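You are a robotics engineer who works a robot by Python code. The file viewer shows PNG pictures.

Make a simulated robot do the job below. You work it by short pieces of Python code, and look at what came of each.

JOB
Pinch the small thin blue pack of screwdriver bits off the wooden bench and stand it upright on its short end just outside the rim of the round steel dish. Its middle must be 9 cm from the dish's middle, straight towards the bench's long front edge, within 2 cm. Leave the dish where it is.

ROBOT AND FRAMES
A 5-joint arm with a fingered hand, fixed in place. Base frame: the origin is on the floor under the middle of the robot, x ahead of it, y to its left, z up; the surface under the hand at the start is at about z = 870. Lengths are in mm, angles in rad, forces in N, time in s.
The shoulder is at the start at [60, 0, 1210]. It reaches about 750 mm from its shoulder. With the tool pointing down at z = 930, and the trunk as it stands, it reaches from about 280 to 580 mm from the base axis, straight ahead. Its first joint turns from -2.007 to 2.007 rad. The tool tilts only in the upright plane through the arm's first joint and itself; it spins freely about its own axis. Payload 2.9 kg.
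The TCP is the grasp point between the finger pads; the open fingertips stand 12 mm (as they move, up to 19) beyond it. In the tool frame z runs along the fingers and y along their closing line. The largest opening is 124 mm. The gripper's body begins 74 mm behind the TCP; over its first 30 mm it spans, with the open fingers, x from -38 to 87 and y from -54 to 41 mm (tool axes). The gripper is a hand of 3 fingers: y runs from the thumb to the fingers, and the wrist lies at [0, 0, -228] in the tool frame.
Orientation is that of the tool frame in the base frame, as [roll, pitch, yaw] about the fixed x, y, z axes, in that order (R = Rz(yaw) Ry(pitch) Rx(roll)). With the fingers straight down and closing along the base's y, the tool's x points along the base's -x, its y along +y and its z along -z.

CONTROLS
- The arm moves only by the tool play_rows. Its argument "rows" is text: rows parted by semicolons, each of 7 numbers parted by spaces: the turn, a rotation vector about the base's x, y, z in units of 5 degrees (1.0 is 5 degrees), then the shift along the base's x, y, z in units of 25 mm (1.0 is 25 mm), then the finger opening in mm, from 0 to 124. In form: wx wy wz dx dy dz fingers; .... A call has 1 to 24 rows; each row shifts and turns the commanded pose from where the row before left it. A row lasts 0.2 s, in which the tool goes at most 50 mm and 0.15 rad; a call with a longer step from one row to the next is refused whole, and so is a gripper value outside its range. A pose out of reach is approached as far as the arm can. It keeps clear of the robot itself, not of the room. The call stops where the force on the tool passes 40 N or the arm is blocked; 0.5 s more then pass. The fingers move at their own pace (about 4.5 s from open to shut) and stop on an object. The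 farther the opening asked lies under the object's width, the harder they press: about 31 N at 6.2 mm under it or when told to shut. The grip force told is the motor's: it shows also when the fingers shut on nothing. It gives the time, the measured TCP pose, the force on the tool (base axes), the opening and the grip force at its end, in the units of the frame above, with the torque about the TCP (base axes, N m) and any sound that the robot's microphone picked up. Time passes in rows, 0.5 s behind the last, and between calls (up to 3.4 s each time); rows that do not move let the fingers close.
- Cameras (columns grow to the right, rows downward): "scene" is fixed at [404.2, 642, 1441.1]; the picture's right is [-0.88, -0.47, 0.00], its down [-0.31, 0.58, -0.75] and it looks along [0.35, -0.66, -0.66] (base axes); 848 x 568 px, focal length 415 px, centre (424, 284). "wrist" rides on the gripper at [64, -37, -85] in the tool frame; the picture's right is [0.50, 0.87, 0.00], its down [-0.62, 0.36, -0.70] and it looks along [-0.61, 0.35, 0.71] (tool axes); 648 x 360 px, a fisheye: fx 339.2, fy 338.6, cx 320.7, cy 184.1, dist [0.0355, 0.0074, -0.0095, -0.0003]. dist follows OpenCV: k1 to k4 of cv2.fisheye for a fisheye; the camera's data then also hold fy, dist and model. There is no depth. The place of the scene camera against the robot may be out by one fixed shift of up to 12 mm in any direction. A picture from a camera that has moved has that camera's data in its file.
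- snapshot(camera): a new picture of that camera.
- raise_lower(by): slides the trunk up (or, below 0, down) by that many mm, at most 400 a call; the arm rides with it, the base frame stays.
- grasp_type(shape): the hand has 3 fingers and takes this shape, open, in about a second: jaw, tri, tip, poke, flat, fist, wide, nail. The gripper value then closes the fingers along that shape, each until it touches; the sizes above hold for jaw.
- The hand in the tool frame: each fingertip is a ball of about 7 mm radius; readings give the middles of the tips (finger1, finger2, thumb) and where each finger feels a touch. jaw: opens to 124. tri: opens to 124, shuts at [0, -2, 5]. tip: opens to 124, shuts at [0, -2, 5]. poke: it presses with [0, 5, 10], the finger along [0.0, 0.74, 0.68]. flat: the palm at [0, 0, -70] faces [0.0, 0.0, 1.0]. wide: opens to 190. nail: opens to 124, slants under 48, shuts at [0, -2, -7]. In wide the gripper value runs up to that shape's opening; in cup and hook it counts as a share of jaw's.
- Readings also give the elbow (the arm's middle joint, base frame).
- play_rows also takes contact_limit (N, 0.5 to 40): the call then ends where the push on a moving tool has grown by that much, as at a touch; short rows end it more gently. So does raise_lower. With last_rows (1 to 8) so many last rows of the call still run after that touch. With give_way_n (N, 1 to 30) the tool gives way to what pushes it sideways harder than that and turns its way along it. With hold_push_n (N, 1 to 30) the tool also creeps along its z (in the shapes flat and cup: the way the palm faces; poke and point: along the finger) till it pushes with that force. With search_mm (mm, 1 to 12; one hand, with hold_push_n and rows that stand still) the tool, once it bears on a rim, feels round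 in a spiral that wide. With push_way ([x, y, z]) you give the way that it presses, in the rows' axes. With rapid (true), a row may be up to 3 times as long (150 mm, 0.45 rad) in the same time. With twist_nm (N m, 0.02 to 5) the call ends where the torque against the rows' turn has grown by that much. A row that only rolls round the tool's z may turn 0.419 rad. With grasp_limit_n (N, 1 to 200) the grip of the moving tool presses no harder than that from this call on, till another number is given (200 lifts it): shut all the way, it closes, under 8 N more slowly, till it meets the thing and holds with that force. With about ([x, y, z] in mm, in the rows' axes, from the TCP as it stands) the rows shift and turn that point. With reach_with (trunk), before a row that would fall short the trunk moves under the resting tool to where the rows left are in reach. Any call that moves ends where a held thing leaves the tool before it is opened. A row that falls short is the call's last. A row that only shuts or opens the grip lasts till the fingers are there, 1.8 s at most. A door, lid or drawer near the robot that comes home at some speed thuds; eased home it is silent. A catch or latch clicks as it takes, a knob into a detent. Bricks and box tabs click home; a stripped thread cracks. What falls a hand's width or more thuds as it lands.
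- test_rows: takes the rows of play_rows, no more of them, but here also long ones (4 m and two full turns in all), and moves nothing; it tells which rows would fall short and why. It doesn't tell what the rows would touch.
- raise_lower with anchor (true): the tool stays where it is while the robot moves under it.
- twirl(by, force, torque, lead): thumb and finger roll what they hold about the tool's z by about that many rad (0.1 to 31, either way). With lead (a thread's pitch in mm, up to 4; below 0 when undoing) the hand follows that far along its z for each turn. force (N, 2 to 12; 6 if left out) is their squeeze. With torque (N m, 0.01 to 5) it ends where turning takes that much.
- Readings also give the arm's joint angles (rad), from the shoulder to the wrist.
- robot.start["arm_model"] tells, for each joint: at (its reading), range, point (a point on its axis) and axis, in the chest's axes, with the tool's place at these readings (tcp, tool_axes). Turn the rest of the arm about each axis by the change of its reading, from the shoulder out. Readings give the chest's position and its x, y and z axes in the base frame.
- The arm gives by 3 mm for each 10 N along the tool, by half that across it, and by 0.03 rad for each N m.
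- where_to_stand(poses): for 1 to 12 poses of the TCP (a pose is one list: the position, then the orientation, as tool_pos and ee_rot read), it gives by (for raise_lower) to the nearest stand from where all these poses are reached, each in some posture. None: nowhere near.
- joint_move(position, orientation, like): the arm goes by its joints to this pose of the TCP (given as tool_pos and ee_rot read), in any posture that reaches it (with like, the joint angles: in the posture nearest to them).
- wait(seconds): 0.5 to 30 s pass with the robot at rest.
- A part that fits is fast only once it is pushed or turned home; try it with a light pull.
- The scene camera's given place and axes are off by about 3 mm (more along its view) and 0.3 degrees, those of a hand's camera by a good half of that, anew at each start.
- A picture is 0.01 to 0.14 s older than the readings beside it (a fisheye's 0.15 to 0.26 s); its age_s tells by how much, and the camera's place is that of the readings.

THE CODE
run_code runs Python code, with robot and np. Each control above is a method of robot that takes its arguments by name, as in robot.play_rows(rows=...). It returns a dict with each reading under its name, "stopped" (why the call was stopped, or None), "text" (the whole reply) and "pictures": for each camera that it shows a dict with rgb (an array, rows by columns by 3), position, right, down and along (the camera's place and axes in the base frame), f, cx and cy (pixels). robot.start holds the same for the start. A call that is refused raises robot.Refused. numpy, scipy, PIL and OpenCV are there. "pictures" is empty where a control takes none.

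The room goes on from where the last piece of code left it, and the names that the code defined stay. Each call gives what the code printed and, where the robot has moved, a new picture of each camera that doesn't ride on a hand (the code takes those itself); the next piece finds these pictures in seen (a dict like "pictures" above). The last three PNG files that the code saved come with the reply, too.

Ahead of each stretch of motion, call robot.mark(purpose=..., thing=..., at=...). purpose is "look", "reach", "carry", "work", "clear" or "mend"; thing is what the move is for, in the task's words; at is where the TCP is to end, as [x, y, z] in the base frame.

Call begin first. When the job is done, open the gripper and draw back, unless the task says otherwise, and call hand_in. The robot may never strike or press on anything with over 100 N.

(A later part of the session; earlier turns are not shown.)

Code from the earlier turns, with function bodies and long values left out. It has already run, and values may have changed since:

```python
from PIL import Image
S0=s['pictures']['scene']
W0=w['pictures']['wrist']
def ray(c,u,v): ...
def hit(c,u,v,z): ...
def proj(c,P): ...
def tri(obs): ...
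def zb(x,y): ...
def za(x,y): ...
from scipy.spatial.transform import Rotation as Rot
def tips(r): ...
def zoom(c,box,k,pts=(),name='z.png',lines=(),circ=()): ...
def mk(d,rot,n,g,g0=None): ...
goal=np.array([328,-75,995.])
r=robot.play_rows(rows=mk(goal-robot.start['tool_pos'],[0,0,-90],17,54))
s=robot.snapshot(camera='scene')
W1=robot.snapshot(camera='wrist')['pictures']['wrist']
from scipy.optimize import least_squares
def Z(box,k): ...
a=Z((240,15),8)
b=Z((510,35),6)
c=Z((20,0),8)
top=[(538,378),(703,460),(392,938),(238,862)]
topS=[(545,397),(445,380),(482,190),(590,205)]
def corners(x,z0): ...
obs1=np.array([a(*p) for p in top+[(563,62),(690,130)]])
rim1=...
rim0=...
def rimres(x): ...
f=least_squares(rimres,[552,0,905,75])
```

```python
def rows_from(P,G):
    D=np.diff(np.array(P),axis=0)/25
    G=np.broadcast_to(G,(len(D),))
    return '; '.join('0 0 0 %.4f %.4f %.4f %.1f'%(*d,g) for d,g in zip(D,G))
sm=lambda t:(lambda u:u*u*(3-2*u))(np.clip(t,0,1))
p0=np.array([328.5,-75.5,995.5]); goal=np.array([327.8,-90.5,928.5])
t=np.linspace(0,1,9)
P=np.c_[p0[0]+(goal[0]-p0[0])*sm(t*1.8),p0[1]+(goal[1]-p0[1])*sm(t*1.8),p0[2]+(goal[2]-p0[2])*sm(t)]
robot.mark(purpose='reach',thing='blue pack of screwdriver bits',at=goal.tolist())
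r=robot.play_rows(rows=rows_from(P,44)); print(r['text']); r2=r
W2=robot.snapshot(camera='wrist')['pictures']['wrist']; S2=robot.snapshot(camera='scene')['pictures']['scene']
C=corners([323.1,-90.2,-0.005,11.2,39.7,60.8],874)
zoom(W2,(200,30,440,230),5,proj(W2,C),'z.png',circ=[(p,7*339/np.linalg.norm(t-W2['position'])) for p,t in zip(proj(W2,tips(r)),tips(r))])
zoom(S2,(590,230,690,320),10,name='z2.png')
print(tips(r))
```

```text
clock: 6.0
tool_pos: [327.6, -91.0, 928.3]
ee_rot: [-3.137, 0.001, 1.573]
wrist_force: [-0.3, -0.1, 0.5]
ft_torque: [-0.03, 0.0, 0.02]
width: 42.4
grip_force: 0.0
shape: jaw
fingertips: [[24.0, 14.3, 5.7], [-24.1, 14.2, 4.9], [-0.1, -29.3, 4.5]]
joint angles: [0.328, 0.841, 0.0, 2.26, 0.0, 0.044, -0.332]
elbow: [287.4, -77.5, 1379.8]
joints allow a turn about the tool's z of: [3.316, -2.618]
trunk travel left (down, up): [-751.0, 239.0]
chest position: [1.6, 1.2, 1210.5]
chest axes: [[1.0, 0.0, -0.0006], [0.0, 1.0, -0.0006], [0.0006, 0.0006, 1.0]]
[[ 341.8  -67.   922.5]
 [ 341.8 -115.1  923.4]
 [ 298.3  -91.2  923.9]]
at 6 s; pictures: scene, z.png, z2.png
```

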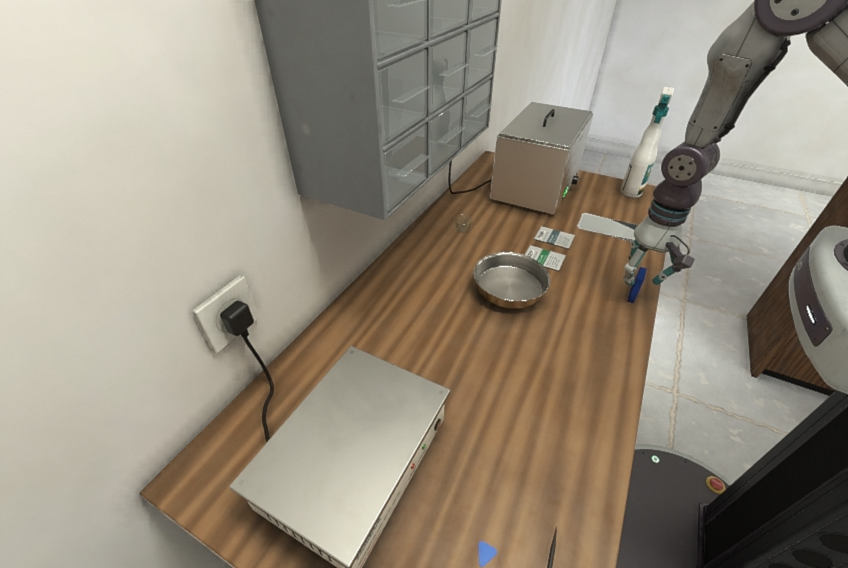

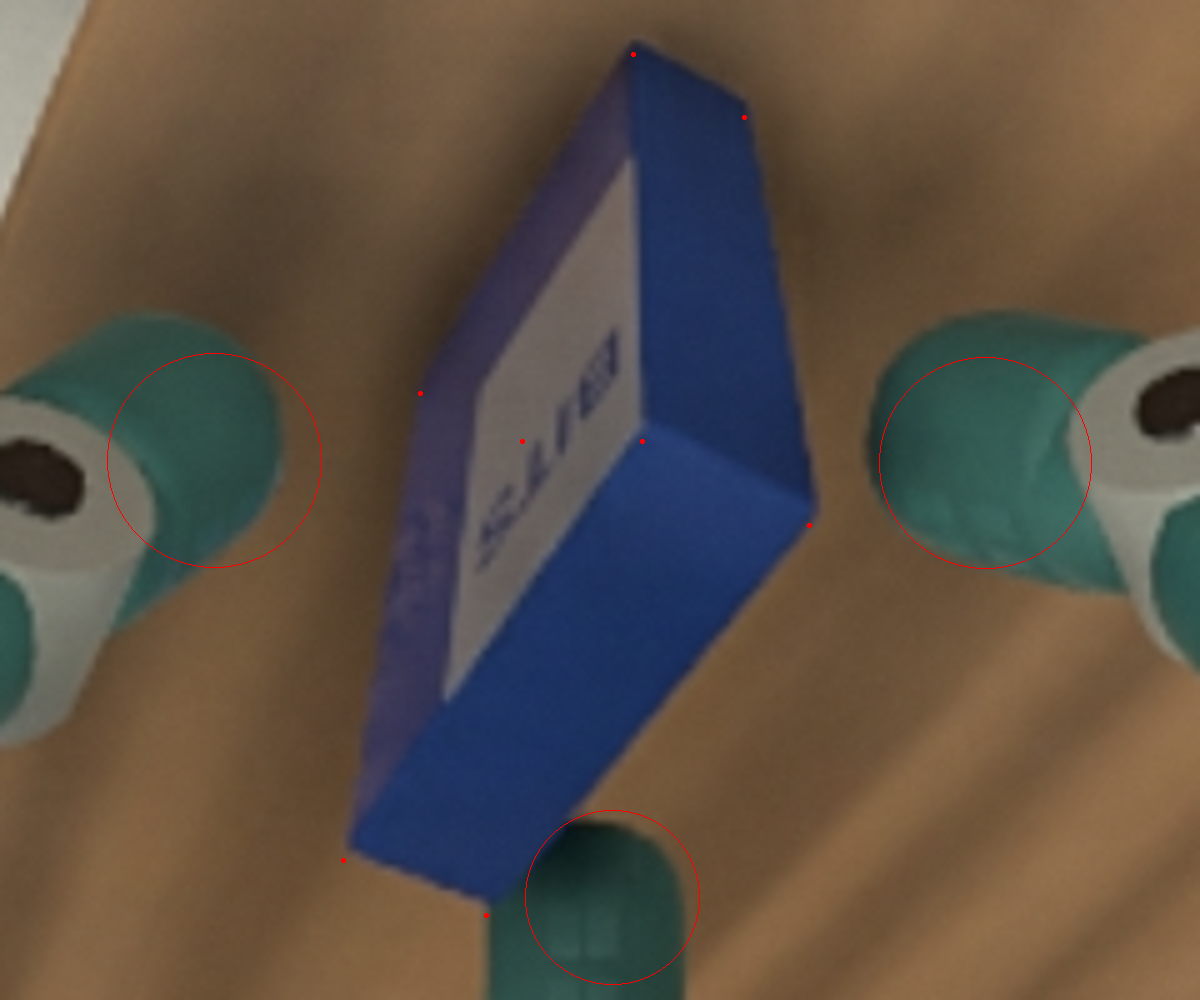

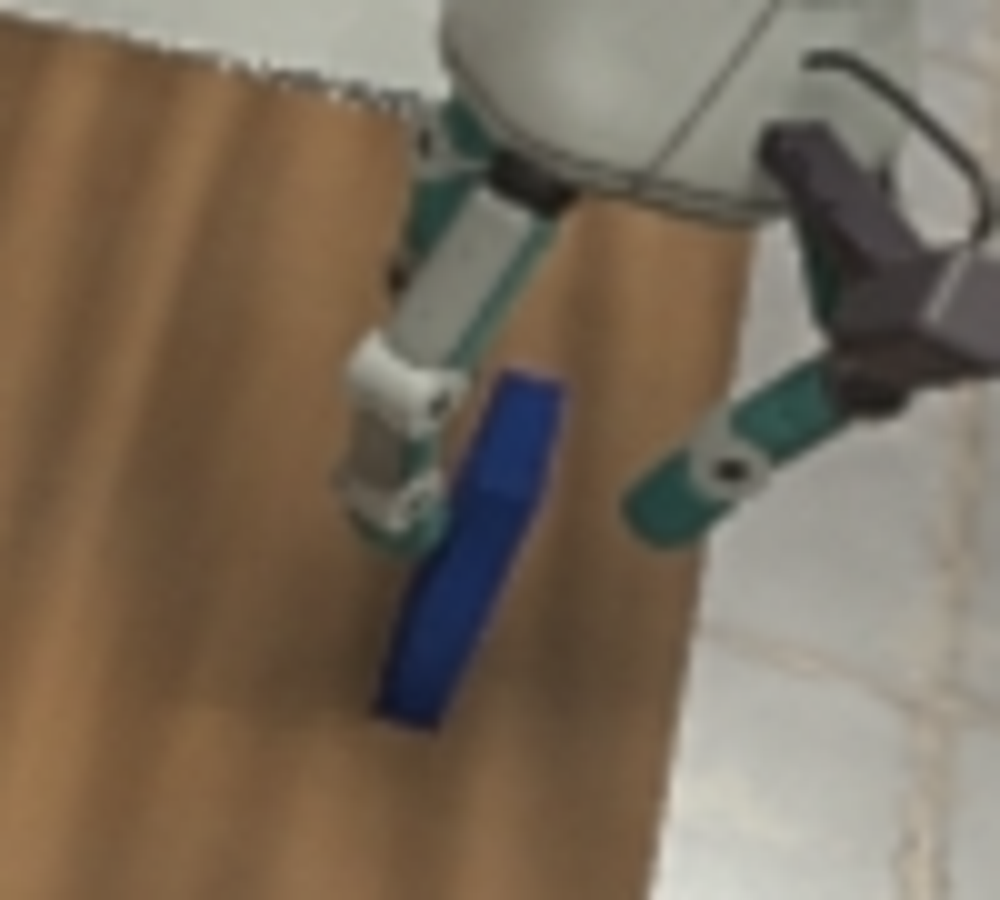

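```python
d=Z((200,30),5)
obs2=np.array([d(*p) for p in [(645,420),(820,505),(492,906),(346,848),(636,38),(747,100)]])
f=least_squares(lambda x:np.r_[(proj(W1,corners(x[:6],x[6])[:6])-obs1).ravel(),(proj(W2,corners(x[:6],x[6])[:6])-obs2).ravel()],[325,-100,0,11,40,60,874])
print(f.x,np.degrees(f.x[2]),f.fun); packfit=f.x.copy()
```

```text
[324.1 -91.8  -0.   11.8  41.3  63.4 867.8] -0.1027103027694965 [ 0.2 -1.3  1.1 -0.4  0.6 -0.1  0.3  0.6  1.  -1.3  1.2 -1.1 -0.2  0.5
 -1.4  0.7 -0.4 -0.4 -0.2  0.  -0.4  0.7 -0.1  0.8]
at 6 s; pictures: none, as the robot has not moved
```

```python
robot.mark(purpose='reach',thing='blue pack of screwdriver bits',at=[327.8,-90.5,928.5])
r=robot.play_rows(rows='0 0 0 0 0 0 0; 0 0 0 0 0 0 0',grasp_limit_n=8); print(r['text']); r3=r
W3=robot.snapshot(camera='wrist')['pictures']['wrist']; S3=robot.snapshot(camera='scene')['pictures']['scene']
C=corners(packfit[:6],packfit[6])
zoom(W3,(200,30,440,230),5,proj(W3,C),'z.png')
zoom(S3,(590,230,690,320),10,name='z2.png')
print(tips(r))
```

```text
clock: 8.4
tool_pos: [328.3, -91.7, 929.3]
ee_rot: [-3.137, 0.001, 1.573]
wrist_force: [-0.2, 0.1, -0.3]
mean force: [0.07, -0.01, 0.14]
ft_torque: [0.02, -0.02, 0.02]
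width: 11.1
grip_force: 8.3
shape: jaw
fingertips: [[7.1, 4.4, 4.0], [-7.3, 3.7, 3.1], [0.4, -17.0, 5.8]]
touch: [[7.8, -0.7, 7.2], [-8.3, -0.1, 7.8], [-0.7, -13.8, 5.5]]
joint angles: [0.332, 0.841, 0.0, 2.258, 0.0, 0.045, -0.333]
elbow: [287.4, -77.5, 1379.8]
joints allow a turn about the tool's z of: [3.316, -2.618]
trunk travel left (down, up): [-751.0, 239.0]
chest position: [1.6, 1.2, 1210.5]
chest axes: [[1.0, 0.0, -0.0006], [0.0, 1.0, -0.0006], [0.0006, 0.0006, 1.0]]
[[332.7 -84.6 925.3]
 [332.  -99.  926.2]
 [311.3 -91.3 923.6]]
at 8 s; pictures: scene, z.png, z2.png
```

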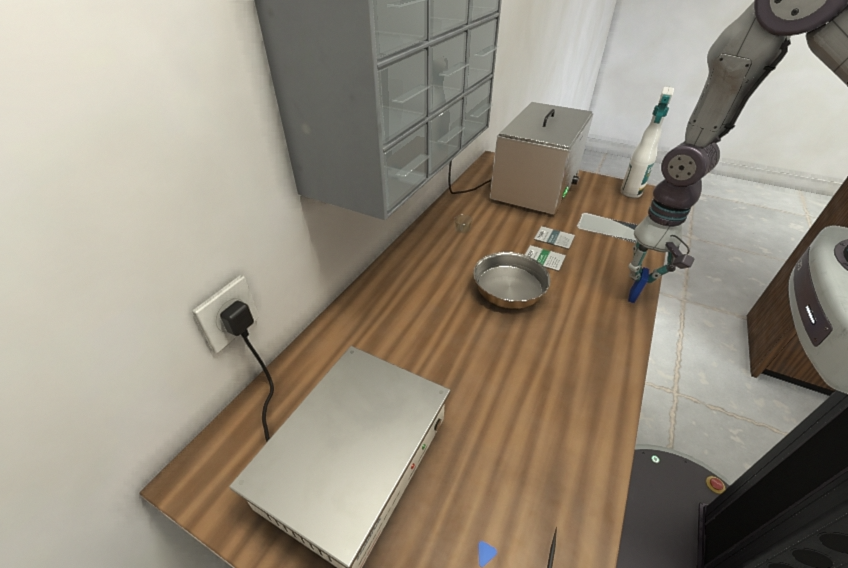

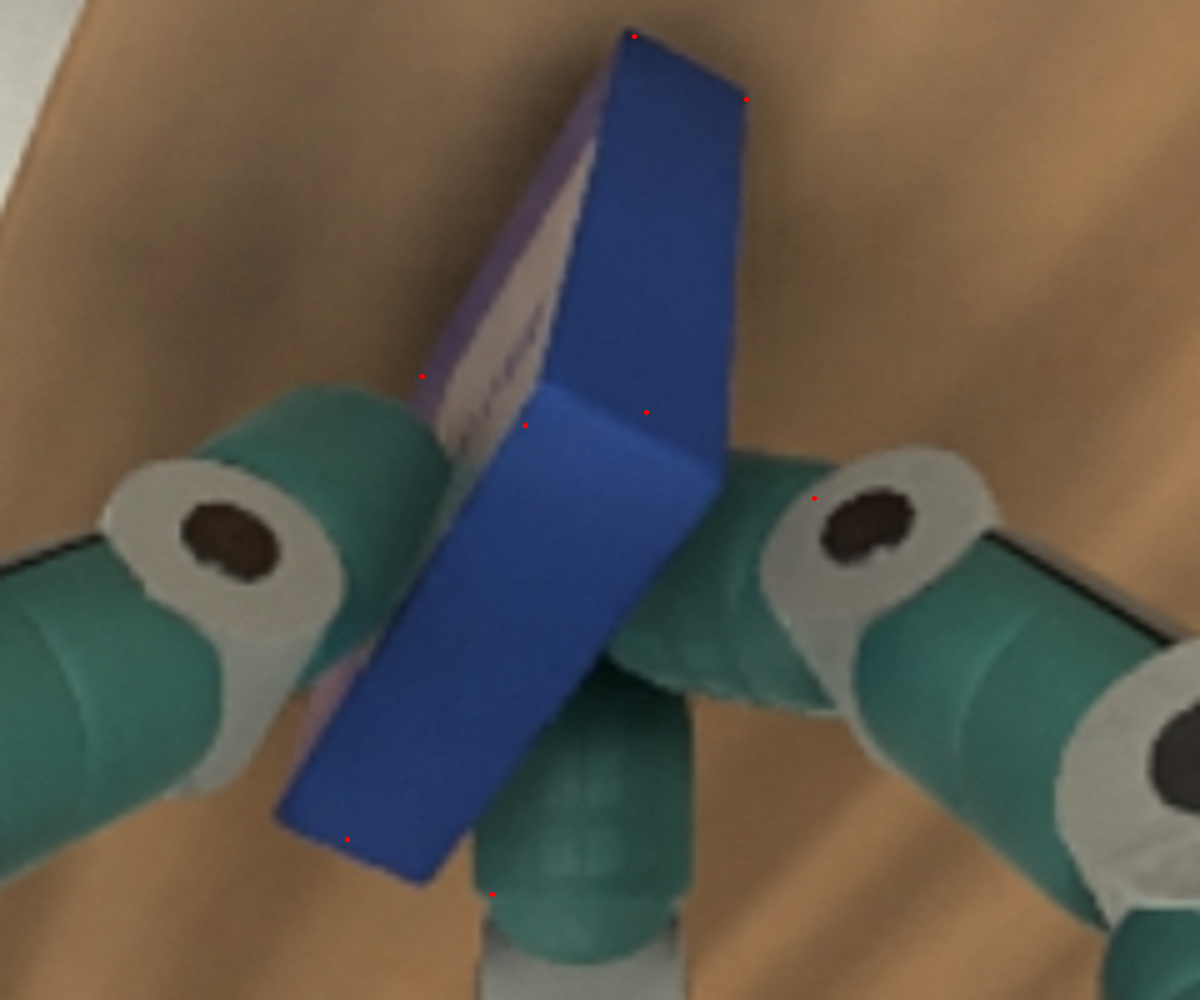

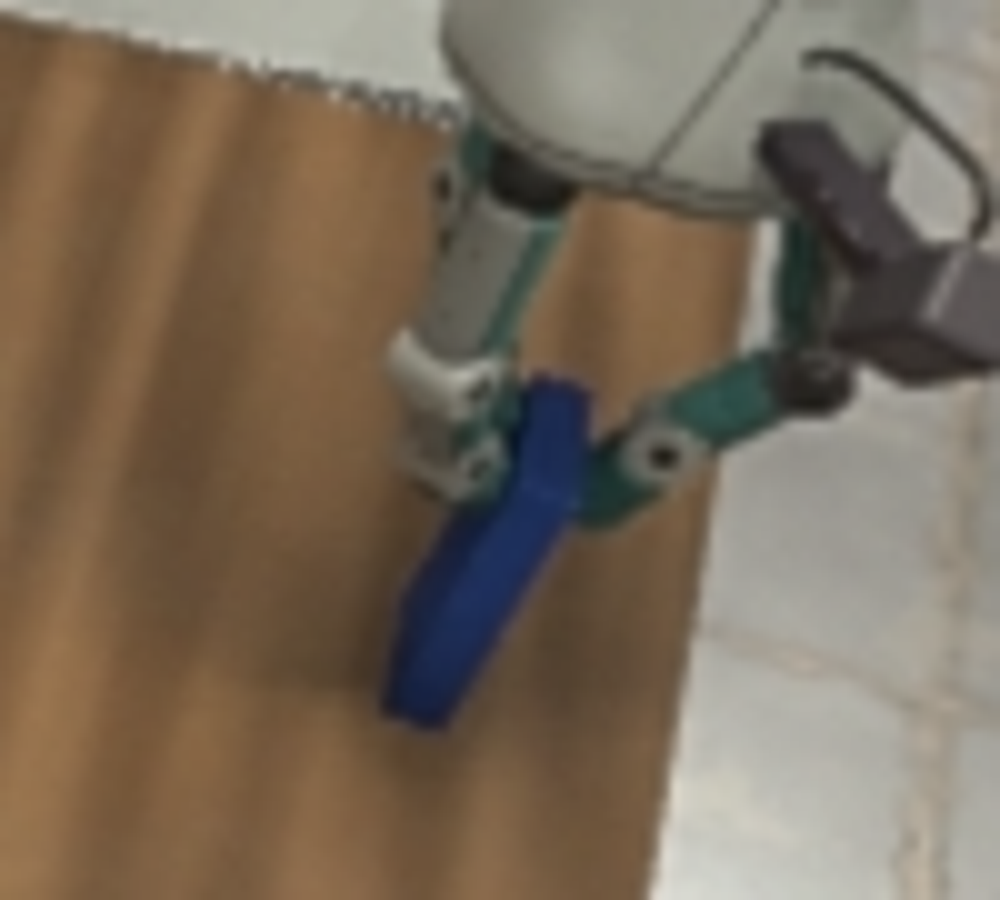

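```python
dims=packfit[3:6]
def corners6(x,dims=dims):
    t,w,h=dims
    L=np.array([[-t/2,w/2,h/2],[t/2,w/2,h/2],[t/2,-w/2,h/2],[-t/2,-w/2,h/2],[-t/2,w/2,-h/2],[t/2,w/2,-h/2],[t/2,-w/2,-h/2],[-t/2,-w/2,-h/2]])
    return L@Rot.from_rotvec(np.radians(x[3:6])).as_matrix().T+x[:3]
def fit6(C,obs,x0):
    f=least_squares(lambda x:(proj(C,corners6(x)[:6])-obs).ravel(),x0); return f.x,f.fun
obs3=np.array([d(*p) for p in [(543,380),(727,468),(425,888),(273,820),(627,27),(748,92)]])
print(fit6(W2,obs2,[324,-92,900,0,0,0]));print(fit6(W3,obs3,[324,-92,900,0,0,0]))
p0=np.array([327.8,-90.8,928.7]); goal=np.array([448,-5,952.])
t=np.linspace(0,1,14)
u=sm((t-.15)/.85)
P=np.c_[p0[0]+(goal[0]-p0[0])*u,p0[1]+(goal[1]-p0[1])*u,p0[2]+36*sm(t/.4)+(goal[2]-p0[2]-36)*sm((t-.55)/.45)]
robot.mark(purpose='carry',thing='blue pack of screwdriver bits',at=goal.tolist())
r=robot.play_rows(rows=rows_from(P,0)); print(r['text']); r4=r
S4=robot.snapshot(camera='scene')['pictures']['scene'];W4=robot.snapshot(camera='wrist')['pictures']['wrist']
zoom(W4,(200,20,440,220),5,name='z.png')
zoom(S4,(460,210,620,330),8,name='z2.png')
zoom(W4,(0,0,648,360),2,name='z3.png')
```

```text
(array([323.9, -91.2, 900.2,  -0.1,   0.1,  -0. ]), array([ 0.4, -0.2, -0.5,  0.1,  0. , -0.2, -0. ,  0.3, -0.2, -0.1,  0.2,
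        0.1]))
(array([320.6, -91.1, 901.6,   0.9,  -4.9,   1.4]), array([ 0.1, -0.7, -0.3,  0.6, -0.2, -0.2,  0.4,  0.4,  0.5, -0. , -0.5,
       -0.1]))
clock: 11.5
tool_pos: [448.1, -4.0, 950.1]
ee_rot: [-3.139, 0.002, 1.572]
wrist_force: [-0.4, 0.4, 0.0]
ft_torque: [0.01, -0.03, 0.02]
width: 11.5
grip_force: 8.2
shape: jaw
fingertips: [[7.1, 4.4, 4.0], [-7.3, 3.7, 3.1], [-0.5, -15.9, 6.2]]
touch: [[6.9, 0.6, 7.7], [-8.0, 0.1, 5.8], [0.1, -11.6, 5.1]]
joint angles: [0.014, 0.911, 0.0, 1.744, 0.0, 0.489, -0.017]
elbow: [310.8, -4.4, 1363.5]
joints allow a turn about the tool's z of: [2.967, -2.967]
trunk travel left (down, up): [-751.0, 239.0]
chest position: [1.7, 1.4, 1210.3]
chest axes: [[1.0, 0.0, -0.001], [0.0, 1.0, -0.0011], [0.001, 0.0011, 1.0]]
at 12 s; pictures: scene, z.png, z2.png, z3.png
```

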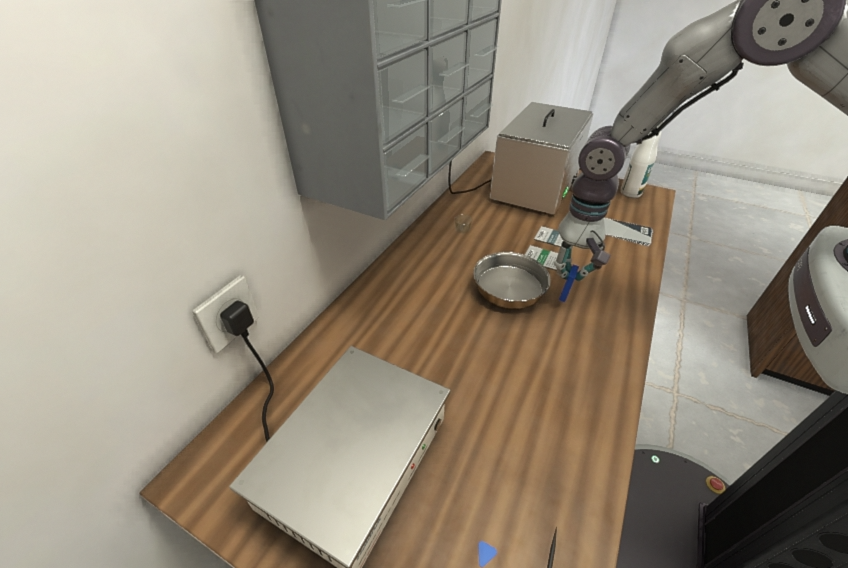

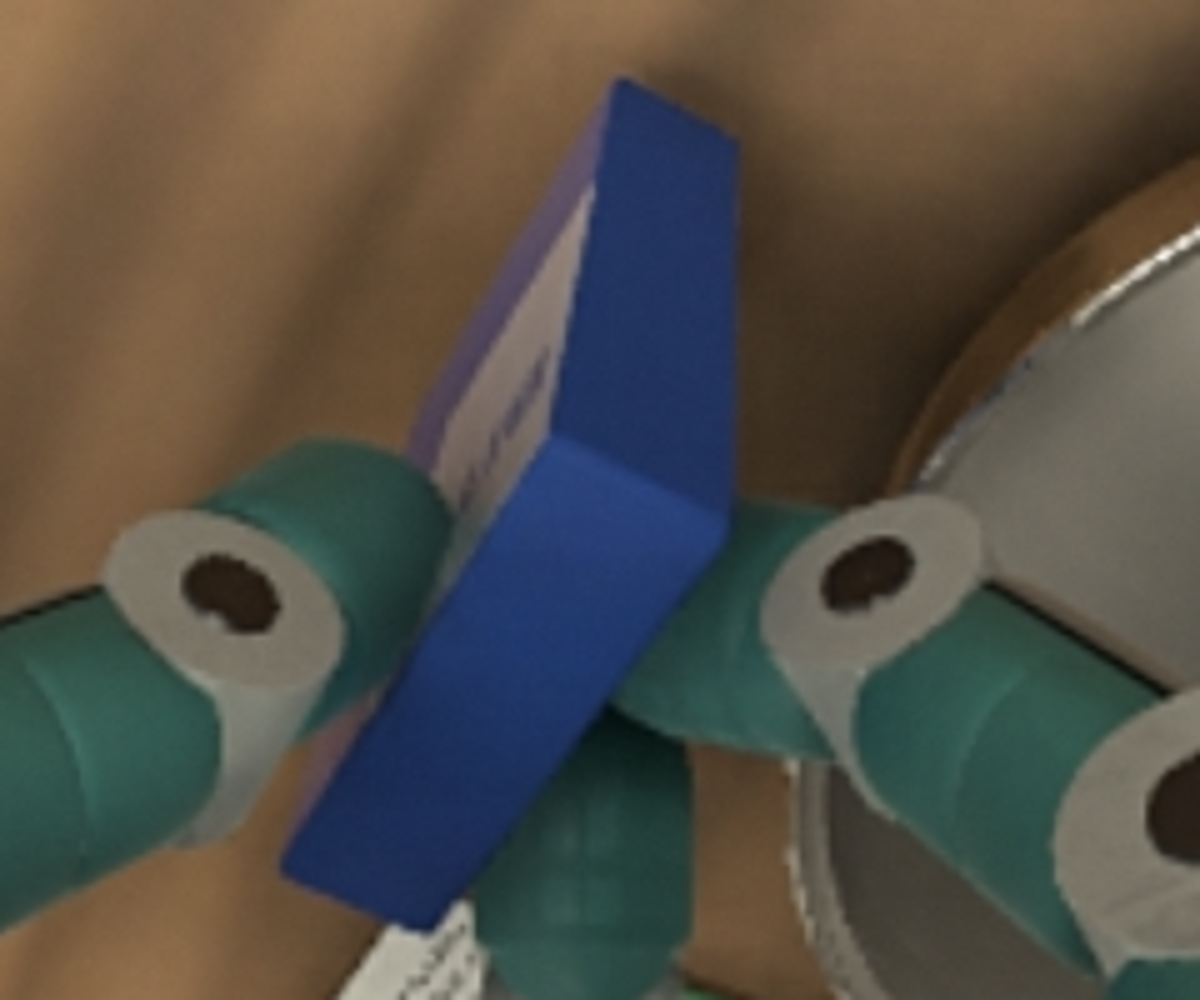

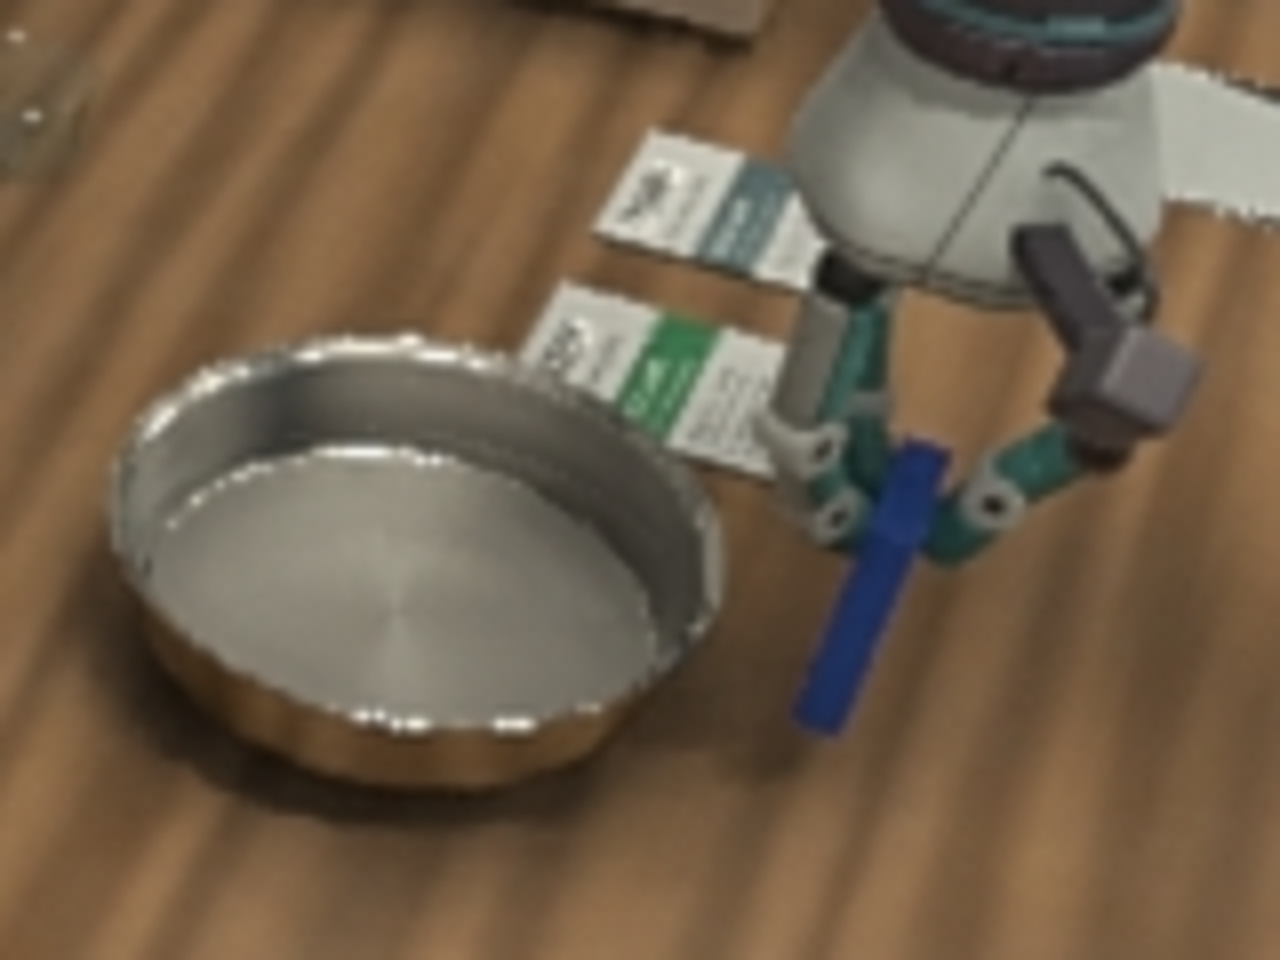

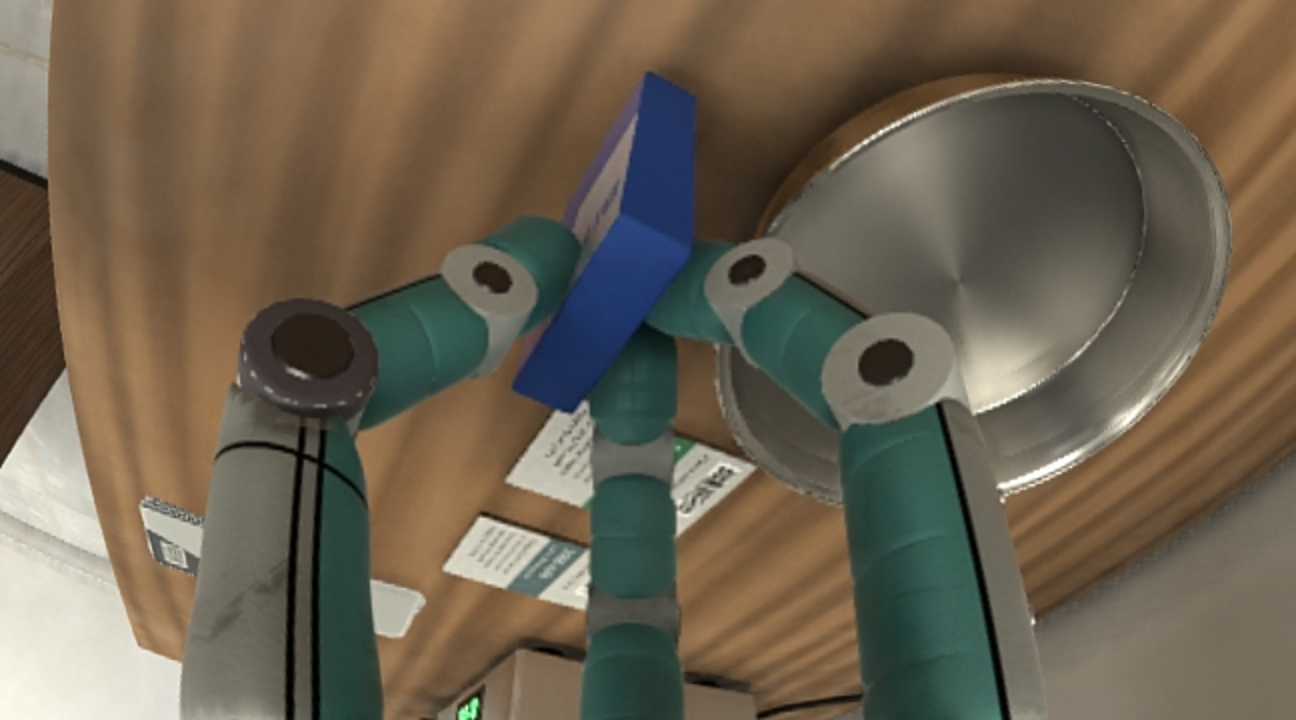

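```python
e=Z((200,20),5); g=Z((0,0),2)
obs4=np.array([e(*p) for p in [(553,433),(734,520),(431,936),(279,872),(619,75),(740,141)]])
x4,res=fit6(W4,obs4,[440,-5,922,0,0,0]);print(x4,res);print(corners6(x4))
print('ctr',tri([(W4,*g(958,283)),(W1,*b(543,503)),(W0,*c(532,398))]),tri([(W4,*g(958,283)),(W1,*b(543,503))]))
rim4=[g(*p) for p in [(768,228),(830,165),(900,121),(980,90),(1060,79),(1140,97),(1200,155),(1231,240),(1215,340),(1160,415),(1090,463),(1010,495),(830,503),(760,470),(720,405)]]
def rimres(x):
    o=[]
    for C,ps in((W1,rim1),(W0,rim0),(W4,rim4)):
        o+= [np.linalg.norm(hit(C,*p,x[2])[:2]-x[:2])-x[3] for p in ps]
    return o
f=least_squares(rimres,[552,0,905,75]);print('rim',f.x,f.fun)
print('cards',tri([(W4,*g(507,481)),(W1,*g(824,402))]),tri([(W4,*g(444,569)),(W1,*g(711,499))]),tri([(W4,*g(756,467)),(W0,*c(97,232))]))
print('edge',[hit(W4,*g(x,y),872) for x,y in[(52,5),(48,180),(66,365),(100,520),(136,645)]])
```

```text
[443.1  -4.3 923.9   0.8  -3.9   1.2] [ 0.  -0.6 -0.1  0.5 -0.2 -0.   0.4  0.2  0.5  0.1 -0.6 -0.2]
[[434.6  15.8 955.4]
 [446.3  16.1 956.2]
 [447.2 -25.3 955.7]
 [435.5 -25.5 954.9]
 [438.9  16.8 892.1]
 [450.6  17.  892.9]
 [451.5 -24.3 892.4]
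 [439.8 -24.6 891.6]]
ctr (array([552. ,   6.4, 882.9]), [np.float64(2.371438365839797), np.float64(0.7815821485829135), np.float64(1.8113116734340442)]) (array([557.8,   6.5, 877.3]), [np.float64(0.6832277266946616), np.float64(0.68322772669455)])
rim [550.9   8.7 914.5  76. ] [ 2.1  2.1  1.7  0.9  0.4 -0.4 -1.  -1.4 -1.5 -2.8 -4.2 -6.3 -3.2 -3.2
 -1.5 -0.9  0.3  0.6  0.6  0.4  0.8  1.2  0.3 -1.4 -2.8  0.3  0.4  0.2
  0.4  0.9  0.9 -1.   0.5  5.9  7.6  4.2  0.3 -1.2  0.  -0.3]
cards (array([ 478. , -165.7,  870.9]), [np.float64(0.16037415545060324), np.float64(0.1603741554504899)]) (array([ 478.1, -259. ,  869.8]), [np.float64(0.8637417980117593), np.float64(0.8637417980118444)]) (array([ 562.9, -107.2,  869.5]), [np.float64(0.4482755425317148), np.float64(0.44827554253166346)])
edge [array([275.2, -38.9, 872. ]), array([ 275.6, -103.5,  872. ]), array([ 275.9, -203.9,  872. ]), array([ 277.3, -352.2,  872. ]), array([ 275.2, -609.8,  872. ])]
at 12 s; pictures: none, as the robot has not moved
```

```python
th=np.linspace(0,2*np.pi,1500)
def circ(x): return np.c_[x[0]+x[3]*np.cos(th),x[1]+x[3]*np.sin(th),np.full_like(th,x[2])]
def rr(x,sets):
    o=[]
    for C,ps in sets:
        q=proj(C,circ(x))
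        for p in ps:
            i=np.argmin(((q[:-1]-p)**2).sum(1)); tv=q[i+1]-q[i]; tv/=np.linalg.norm(tv); dd=np.array(p)-q[i]; o.append(tv[0]*dd[1]-tv[1]*dd[0])
    return o
for nm,sets in [('all',((W1,rim1),(W0,rim0),(W4,rim4))),('14',((W1,rim1),(W4,rim4))),('04',((W0,rim0),(W4,rim4)))]:
    f=least_squares(rr,[552,0,905,75],args=(sets,),diff_step=1e-4,x_scale=1);print(nm,f.x,f.fun)
    if nm=='all': rimfit=f.x
for z in (900,905,910):
    for C,ps in ((W0,rim0),(W1,rim1),(W4,rim4)):
        f=least_squares(lambda x:rr([x[0],x[1],z,x[2]],((C,ps),)),[552,5,75],diff_step=1e-4);print(z,f.x,np.abs(f.fun).max())
for z in (871,874,877): print(z,hit(W4,*g(958,283),z),hit(W1,*b(543,503),z),hit(W0,*c(532,398),z))
zoom(W4,(330,20,640,270),4,rim4,'z.png',lines=[proj(W4,circ(rimfit))])
```

```text
all [552.3   8.5 913.6  77. ] [ 1.5  1.5  1.2  0.4 -0.  -0.9 -1.6 -2.1 -1.8 -2.1 -2.5 -3.3 -2.4 -2.4
 -1.2 -0.7  0.2  0.4  0.4  0.1  0.1  0.2 -0.3 -1.2 -2.   0.6  0.8  0.2
  0.5  1.5  1.  -3.  -0.3  4.8  5.1  2.3 -0.3 -1.5 -0.1 -0.5]
14 [553.4   8.3 912.7  77.6] [ 0.9  1.   0.7 -0.  -0.4 -1.2 -1.9 -2.3 -2.1 -2.2 -2.6 -3.3  0.9  0.9
  0.2  0.5  1.3  0.7 -3.4 -0.7  4.5  4.9  2.2 -0.4 -1.4  0.1 -0.2]
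04 [545.7  11.  920.1  73.6] [-1.2 -1.4 -0.6 -0.4  0.2  0.4  0.4  0.3  0.6  1.   0.7  0.2 -0.3  0.9
  1.   0.4  0.6  1.3  0.4 -4.1 -1.6  3.5  3.9  1.2 -1.3 -2.5 -1.  -1. ]
900 [560.9  -2.4  77.3] 0.44186435227594273
900 [569.8   7.4  80.2] 0.4266367869591543
900 [568.4   2.9  86.1] 4.215281446747397
905 [557.1   0.5  76.3] 0.441864385676798
905 [562.1   6.9  77.9] 0.4268279193440918
905 [562.7   4.9  83. ] 4.215281637834087
910 [553.4   3.5  75.3] 0.4418641584101501
910 [554.4   6.4  75.7] 0.4268244757186837
910 [557.1   7.   79.9] 4.215282003036593
871 [562.7   4.9 871. ] [567.1   6.7 871. ] [560.7  -2.1 871. ]
874 [560.    5.9 874. ] [563.1   6.5 874. ] [558.7  -0.4 874. ]
877 [557.3   6.9 877. ] [559.2   6.2 877. ] [556.6   1.2 877. ]
at 12 s; pictures: z.png
```

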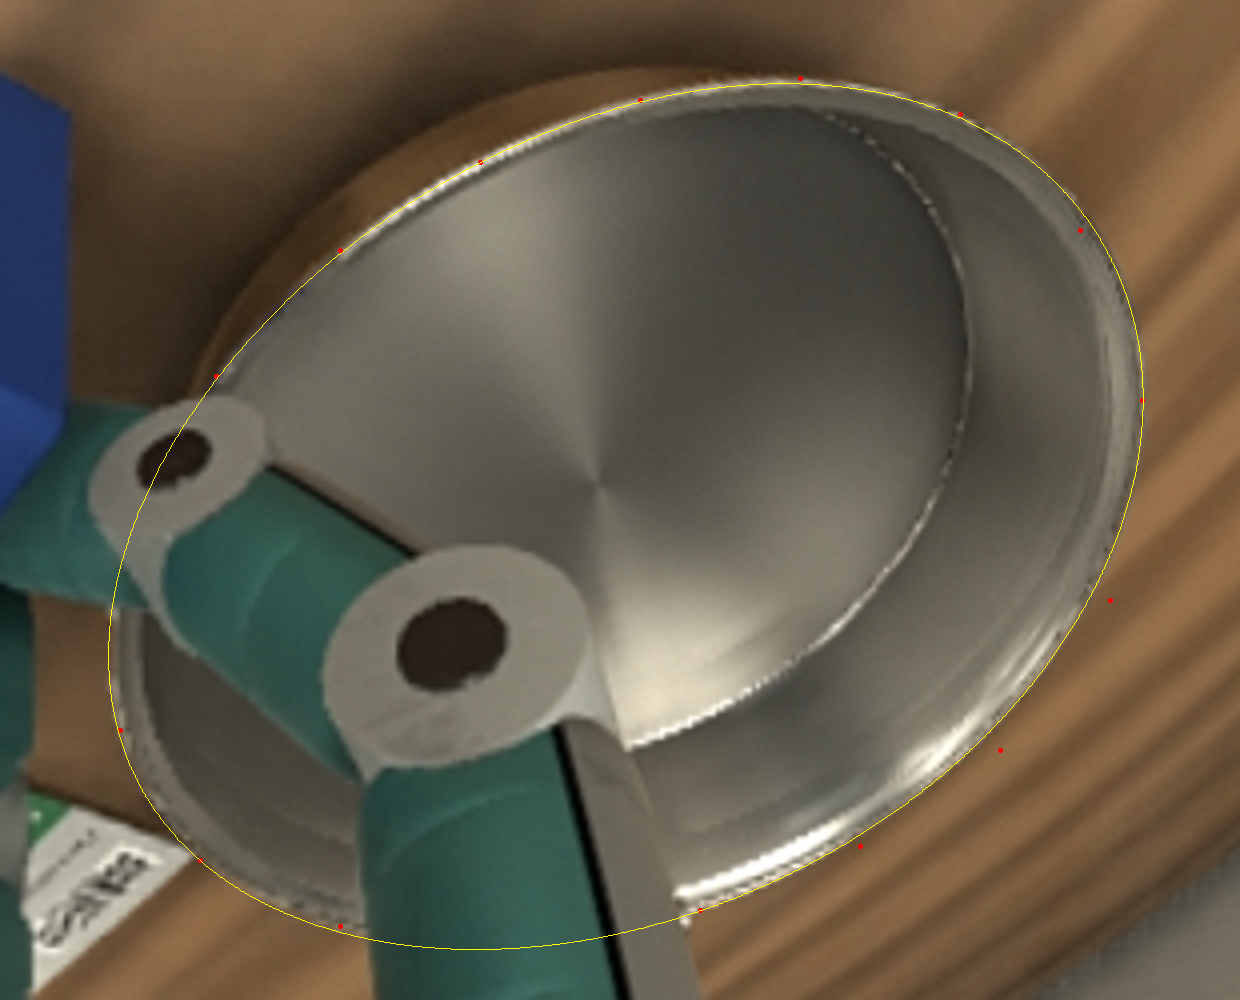

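```python
h=Z((330,20),4)
rim4=[h(*p) for p in [(216,377),(340,250),(480,158),(640,95),(790,77),(960,115),(1085,222),(1142,400),(1113,550),(1060,647),(980,738),(850,835),(700,908),(340,930),(200,855),(122,725),(112,620)]]
for nm,sets in [('all',((W1,rim1),(W0,rim0),(W4,rim4))),('14',((W1,rim1),(W4,rim4)))]:
    f=least_squares(rr,[552,0,905,75],args=(sets,),diff_step=1e-4,x_scale=1);print(nm,f.x,f.fun)
for z in (907,910,913,916):
    f=least_squares(lambda x:rr([x[0],x[1],z,x[2]],((W4,rim4),)),[552,5,75],diff_step=1e-4);print(z,f.x,np.abs(f.fun).max())
k=Z((460,210),8)
print('held pack in scene',proj(S4,corners6(x4)[[4,5,2,3]]),[k(*p) for p in [(836,740),(794,722),(908,438),(950,452)]])
```

```text
all [551.7   8.8 913.4  76.5] [ 1.5  1.4  0.9  0.1 -0.4 -1.3 -2.  -2.5 -0.9 -1.3 -1.8 -2.6 -2.6 -2.5
 -1.4 -0.9  0.2  0.5  0.6  0.5  0.6  0.8  0.2 -0.6 -1.4  0.1  0.2  0.5
  1.2  1.3  0.8 -0.3  0.6  1.2  1.1  0.5 -0.3  0.3  0.5 -0.1 -0.8 -0.2]
14 [552.3   8.8 912.9  76.8] [ 1.2  1.1  0.6 -0.2 -0.7 -1.6 -2.2 -2.7 -0.9 -1.2 -1.7 -2.5  0.2  0.2
  0.4  1.   1.   0.4 -0.7  0.4  1.1  1.1  0.5 -0.3  0.4  0.7  0.2 -0.5
  0.1]
907 [559.    6.4  80.7] 1.2898075366055746
910 [555.6   7.7  78.8] 1.289556981148734
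913 [552.3   8.9  77. ] 1.2895635612295346
916 [548.9  10.1  75.1] 1.289767477088033
held pack in scene [[563.2 304.4]
 [557.1 302.2]
 [571.9 264.8]
 [578.1 266.9]] [(564.0, 302.0), (558.75, 299.75), (573.0, 264.25), (578.25, 266.0)]
at 12 s; pictures: none, as the robot has not moved
```

```python
p0=np.array([448.1,-4.3,950.7]); ang=3.3
off=Rot.from_euler('y',ang,degrees=True).apply(corners6(x4)[4:].mean(0)-np.array(r4['tool_pos']))
goal=np.array([459.5-off[0],7-off[1],926.2]); print(off,goal)
t=np.linspace(0,1,9); u=sm(t/.85)
zz=np.r_[p0[2]+(930.2-p0[2])*(.7*sm(t)+.3*t),[929.2,928.2,927.2,926.2]]
u=np.r_[u,[1]*4]
P=np.c_[p0[0]+(goal[0]-p0[0])*u,p0[1]+(goal[1]-p0[1])*u,zz]
rows='; '.join('0 %.4f 0 %.4f %.4f %.4f 0'%(du*ang/5,*(dp/25)) for du,dp in zip(np.diff(u),np.diff(P,axis=0)))
tr=robot.test_rows(rows=rows)['text'];print(tr)
if 'every row is in reach' in tr:
    robot.mark(purpose='carry',thing='blue pack of screwdriver bits',at=goal.tolist())
    r=robot.play_rows(rows=rows,contact_limit=1.5); print(r['stopped'],r['text']); r5=r
    S5=robot.snapshot(camera='scene')['pictures']['scene'];W5=robot.snapshot(camera='wrist')['pictures']['wrist']
    zoom(W5,(200,20,440,220),5,name='z.png')
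    zoom(S5,(460,210,620,330),8,name='z2.png')
```

```text
[ -6.2   0.2 -57.6] [465.7   6.8 926.2]
every row is in reach
fingertips at the last pose, as now bent (base frame): [[469.0, 13.0, 923.0], [469.0, -1.0, 924.0], [449.0, 6.0, 922.0]]
stopped in row 12: the force on the tool changed by as much as was asked; the commanded pose now lies on the row's line, as far along as the tool got clock: 14.8
tool_pos: [465.5, 6.7, 927.8]
ee_rot: [-3.085, 0.0, 1.573]
wrist_force: [-0.3, 0.3, 0.4]
ft_torque: [-0.03, 0.0, -0.01]
width: 12.2
grip_force: 8.5
shape: jaw
fingertips: [[7.1, 4.4, 4.0], [-7.3, 3.7, 3.1], [-0.5, -15.9, 6.2]]
touch: [[6.9, -0.9, 7.2], [-7.6, -0.5, 6.3], [0.0, -12.2, 5.6]]
joint angles: [-0.012, 1.04, 0.0, 1.543, 0.0, 0.616, 0.01]
elbow: [330.1, 3.8, 1330.8]
joints allow a turn about the tool's z of: [2.967, -2.967]
trunk travel left (down, up): [-751.0, 239.0]
chest position: [1.7, 1.6, 1210.3]
chest axes: [[1.0, 0.0, -0.001], [0.0, 1.0, -0.0012], [0.001, 0.0012, 1.0]]
stopped in row 12: the force on the tool changed by as much as was asked; the commanded pose now lies on the row's line, as far along as the tool got
at 15 s; pictures: scene, z.png, z2.png
```

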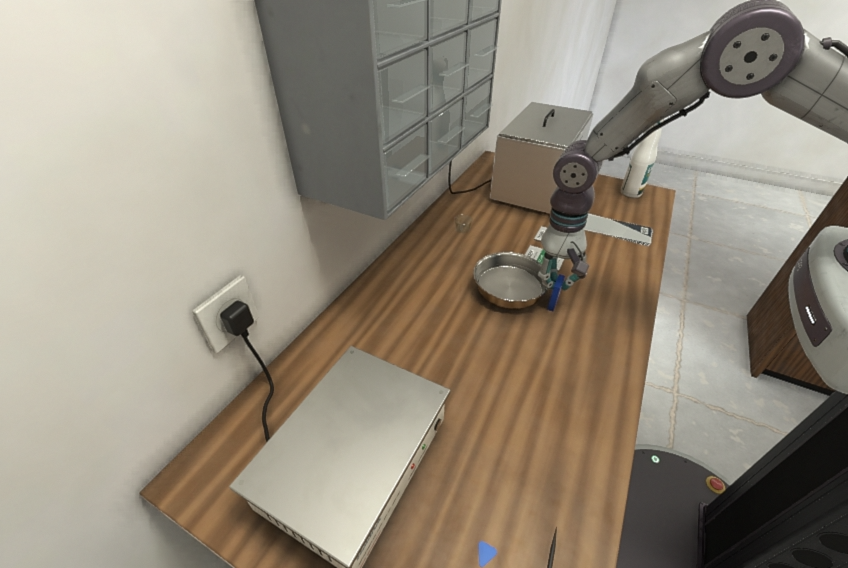

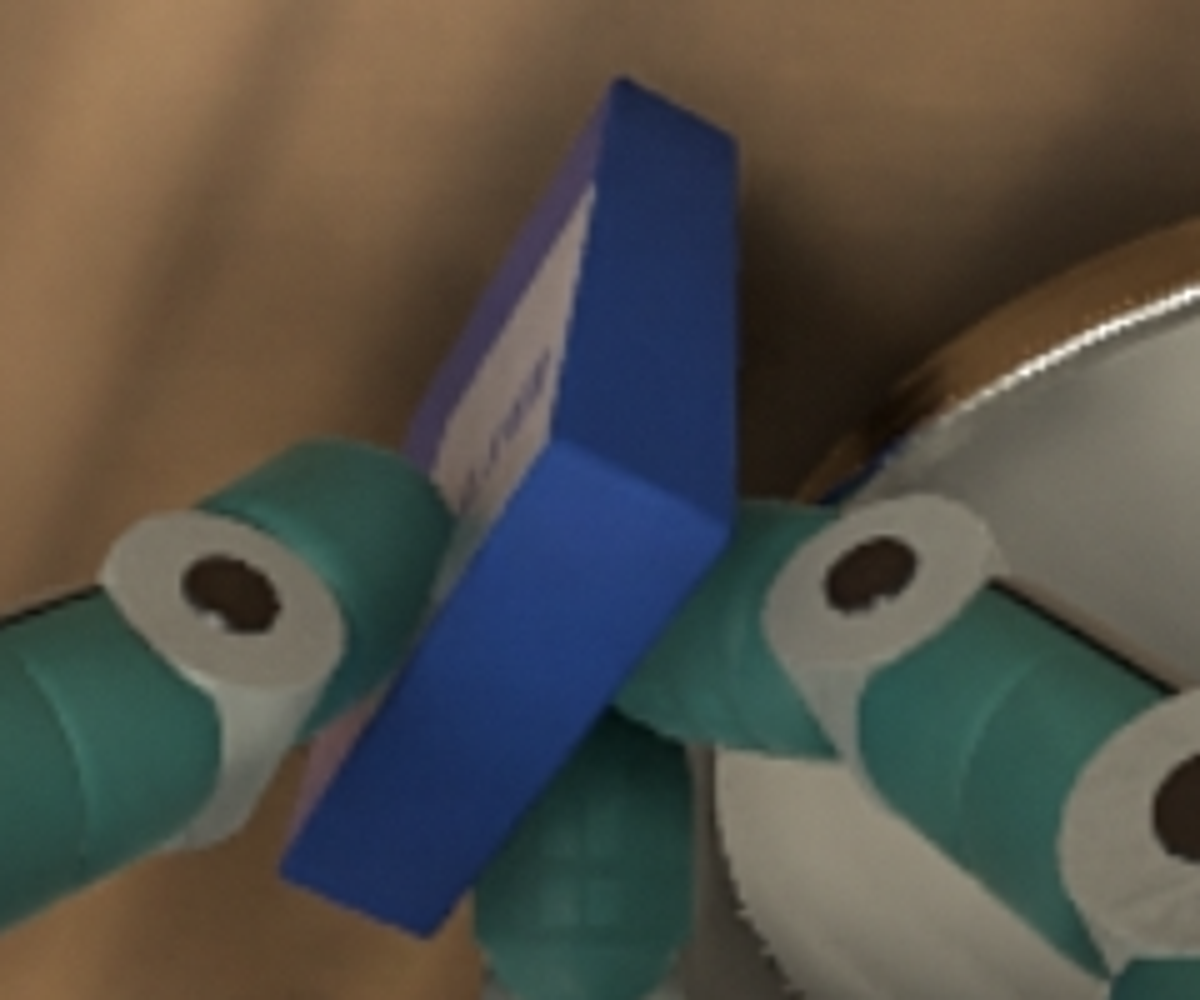

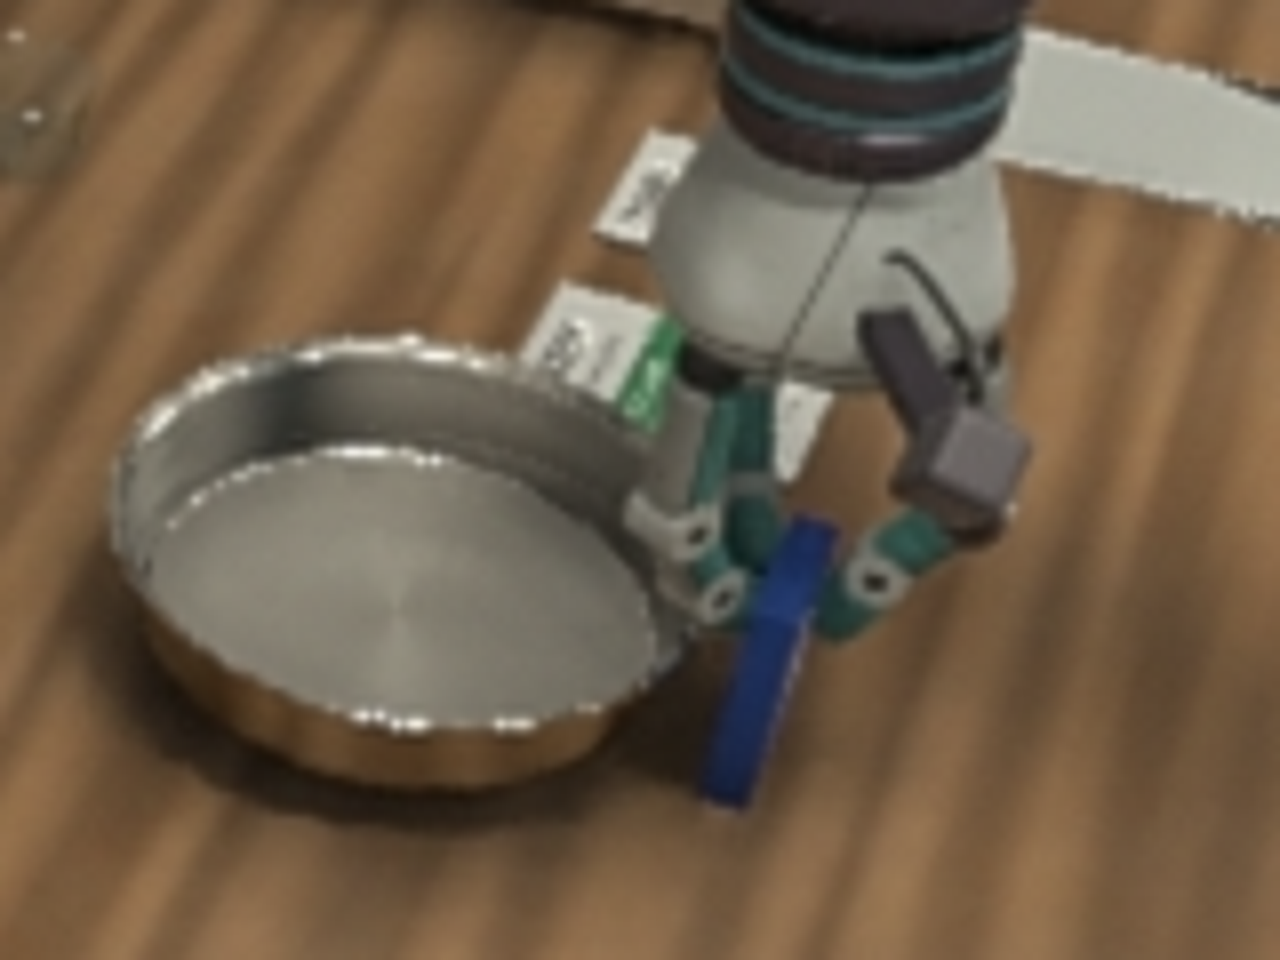

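```python
obs5=np.array([e(*p) for p in [(553,436),(734,523),(431,940),(278,876),(619,74),(740,140)]])
print(fit6(W5,obs5,[460,5,900,0,0,0]))
robot.mark(purpose='clear',thing='blue pack of screwdriver bits',at=[465.5,6.7,927.8])
r=robot.play_rows(rows='; '.join('0 0 0 0 0 0 %d'%w for w in (16,20,24,28,32))); print(r['text']); r6=r
S6=robot.snapshot(camera='scene')['pictures']['scene'];W6=robot.snapshot(camera='wrist')['pictures']['wrist']
zoom(W6,(200,20,440,220),5,name='z.png')
zoom(S6,(460,210,620,330),8,name='z2.png'); print(tips(r))
```

```text
(array([457.6,   6.4, 900.2,   0.7,  -0.7,   1.1]), array([-0.1, -0.6, -0. ,  0.6, -0.3, -0. ,  0.4,  0.2,  0.4,  0.1, -0.5,
       -0.2]))
clock: 16.7
tool_pos: [465.7, 7.2, 928.1]
ee_rot: [-3.085, 0.0, 1.573]
wrist_force: [-0.9, -0.1, 0.2]
mean force: [-0.07, 0.0, 0.06]
ft_torque: [0.0, 0.02, 0.0]
width: 31.3
grip_force: 0.1
shape: jaw
fingertips: [[18.5, 10.9, 5.0], [-20.5, 10.8, 5.4], [-0.2, -23.3, 5.1]]
joint angles: [-0.014, 1.04, 0.0, 1.543, 0.0, 0.616, 0.012]
elbow: [329.0, 1.5, 1330.7]
joints allow a turn about the tool's z of: [2.967, -2.967]
trunk travel left (down, up): [-751.0, 239.0]
chest position: [1.8, 1.5, 1210.3]
chest axes: [[1.0, 0.0, -0.0011], [0.0, 1.0, -0.0011], [0.0011, 0.0011, 1.0]]
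[[476.3  25.7 922.5]
 [476.2 -13.3 922.1]
 [442.1   6.9 924.3]]
at 17 s; pictures: scene, z.png, z2.png
```

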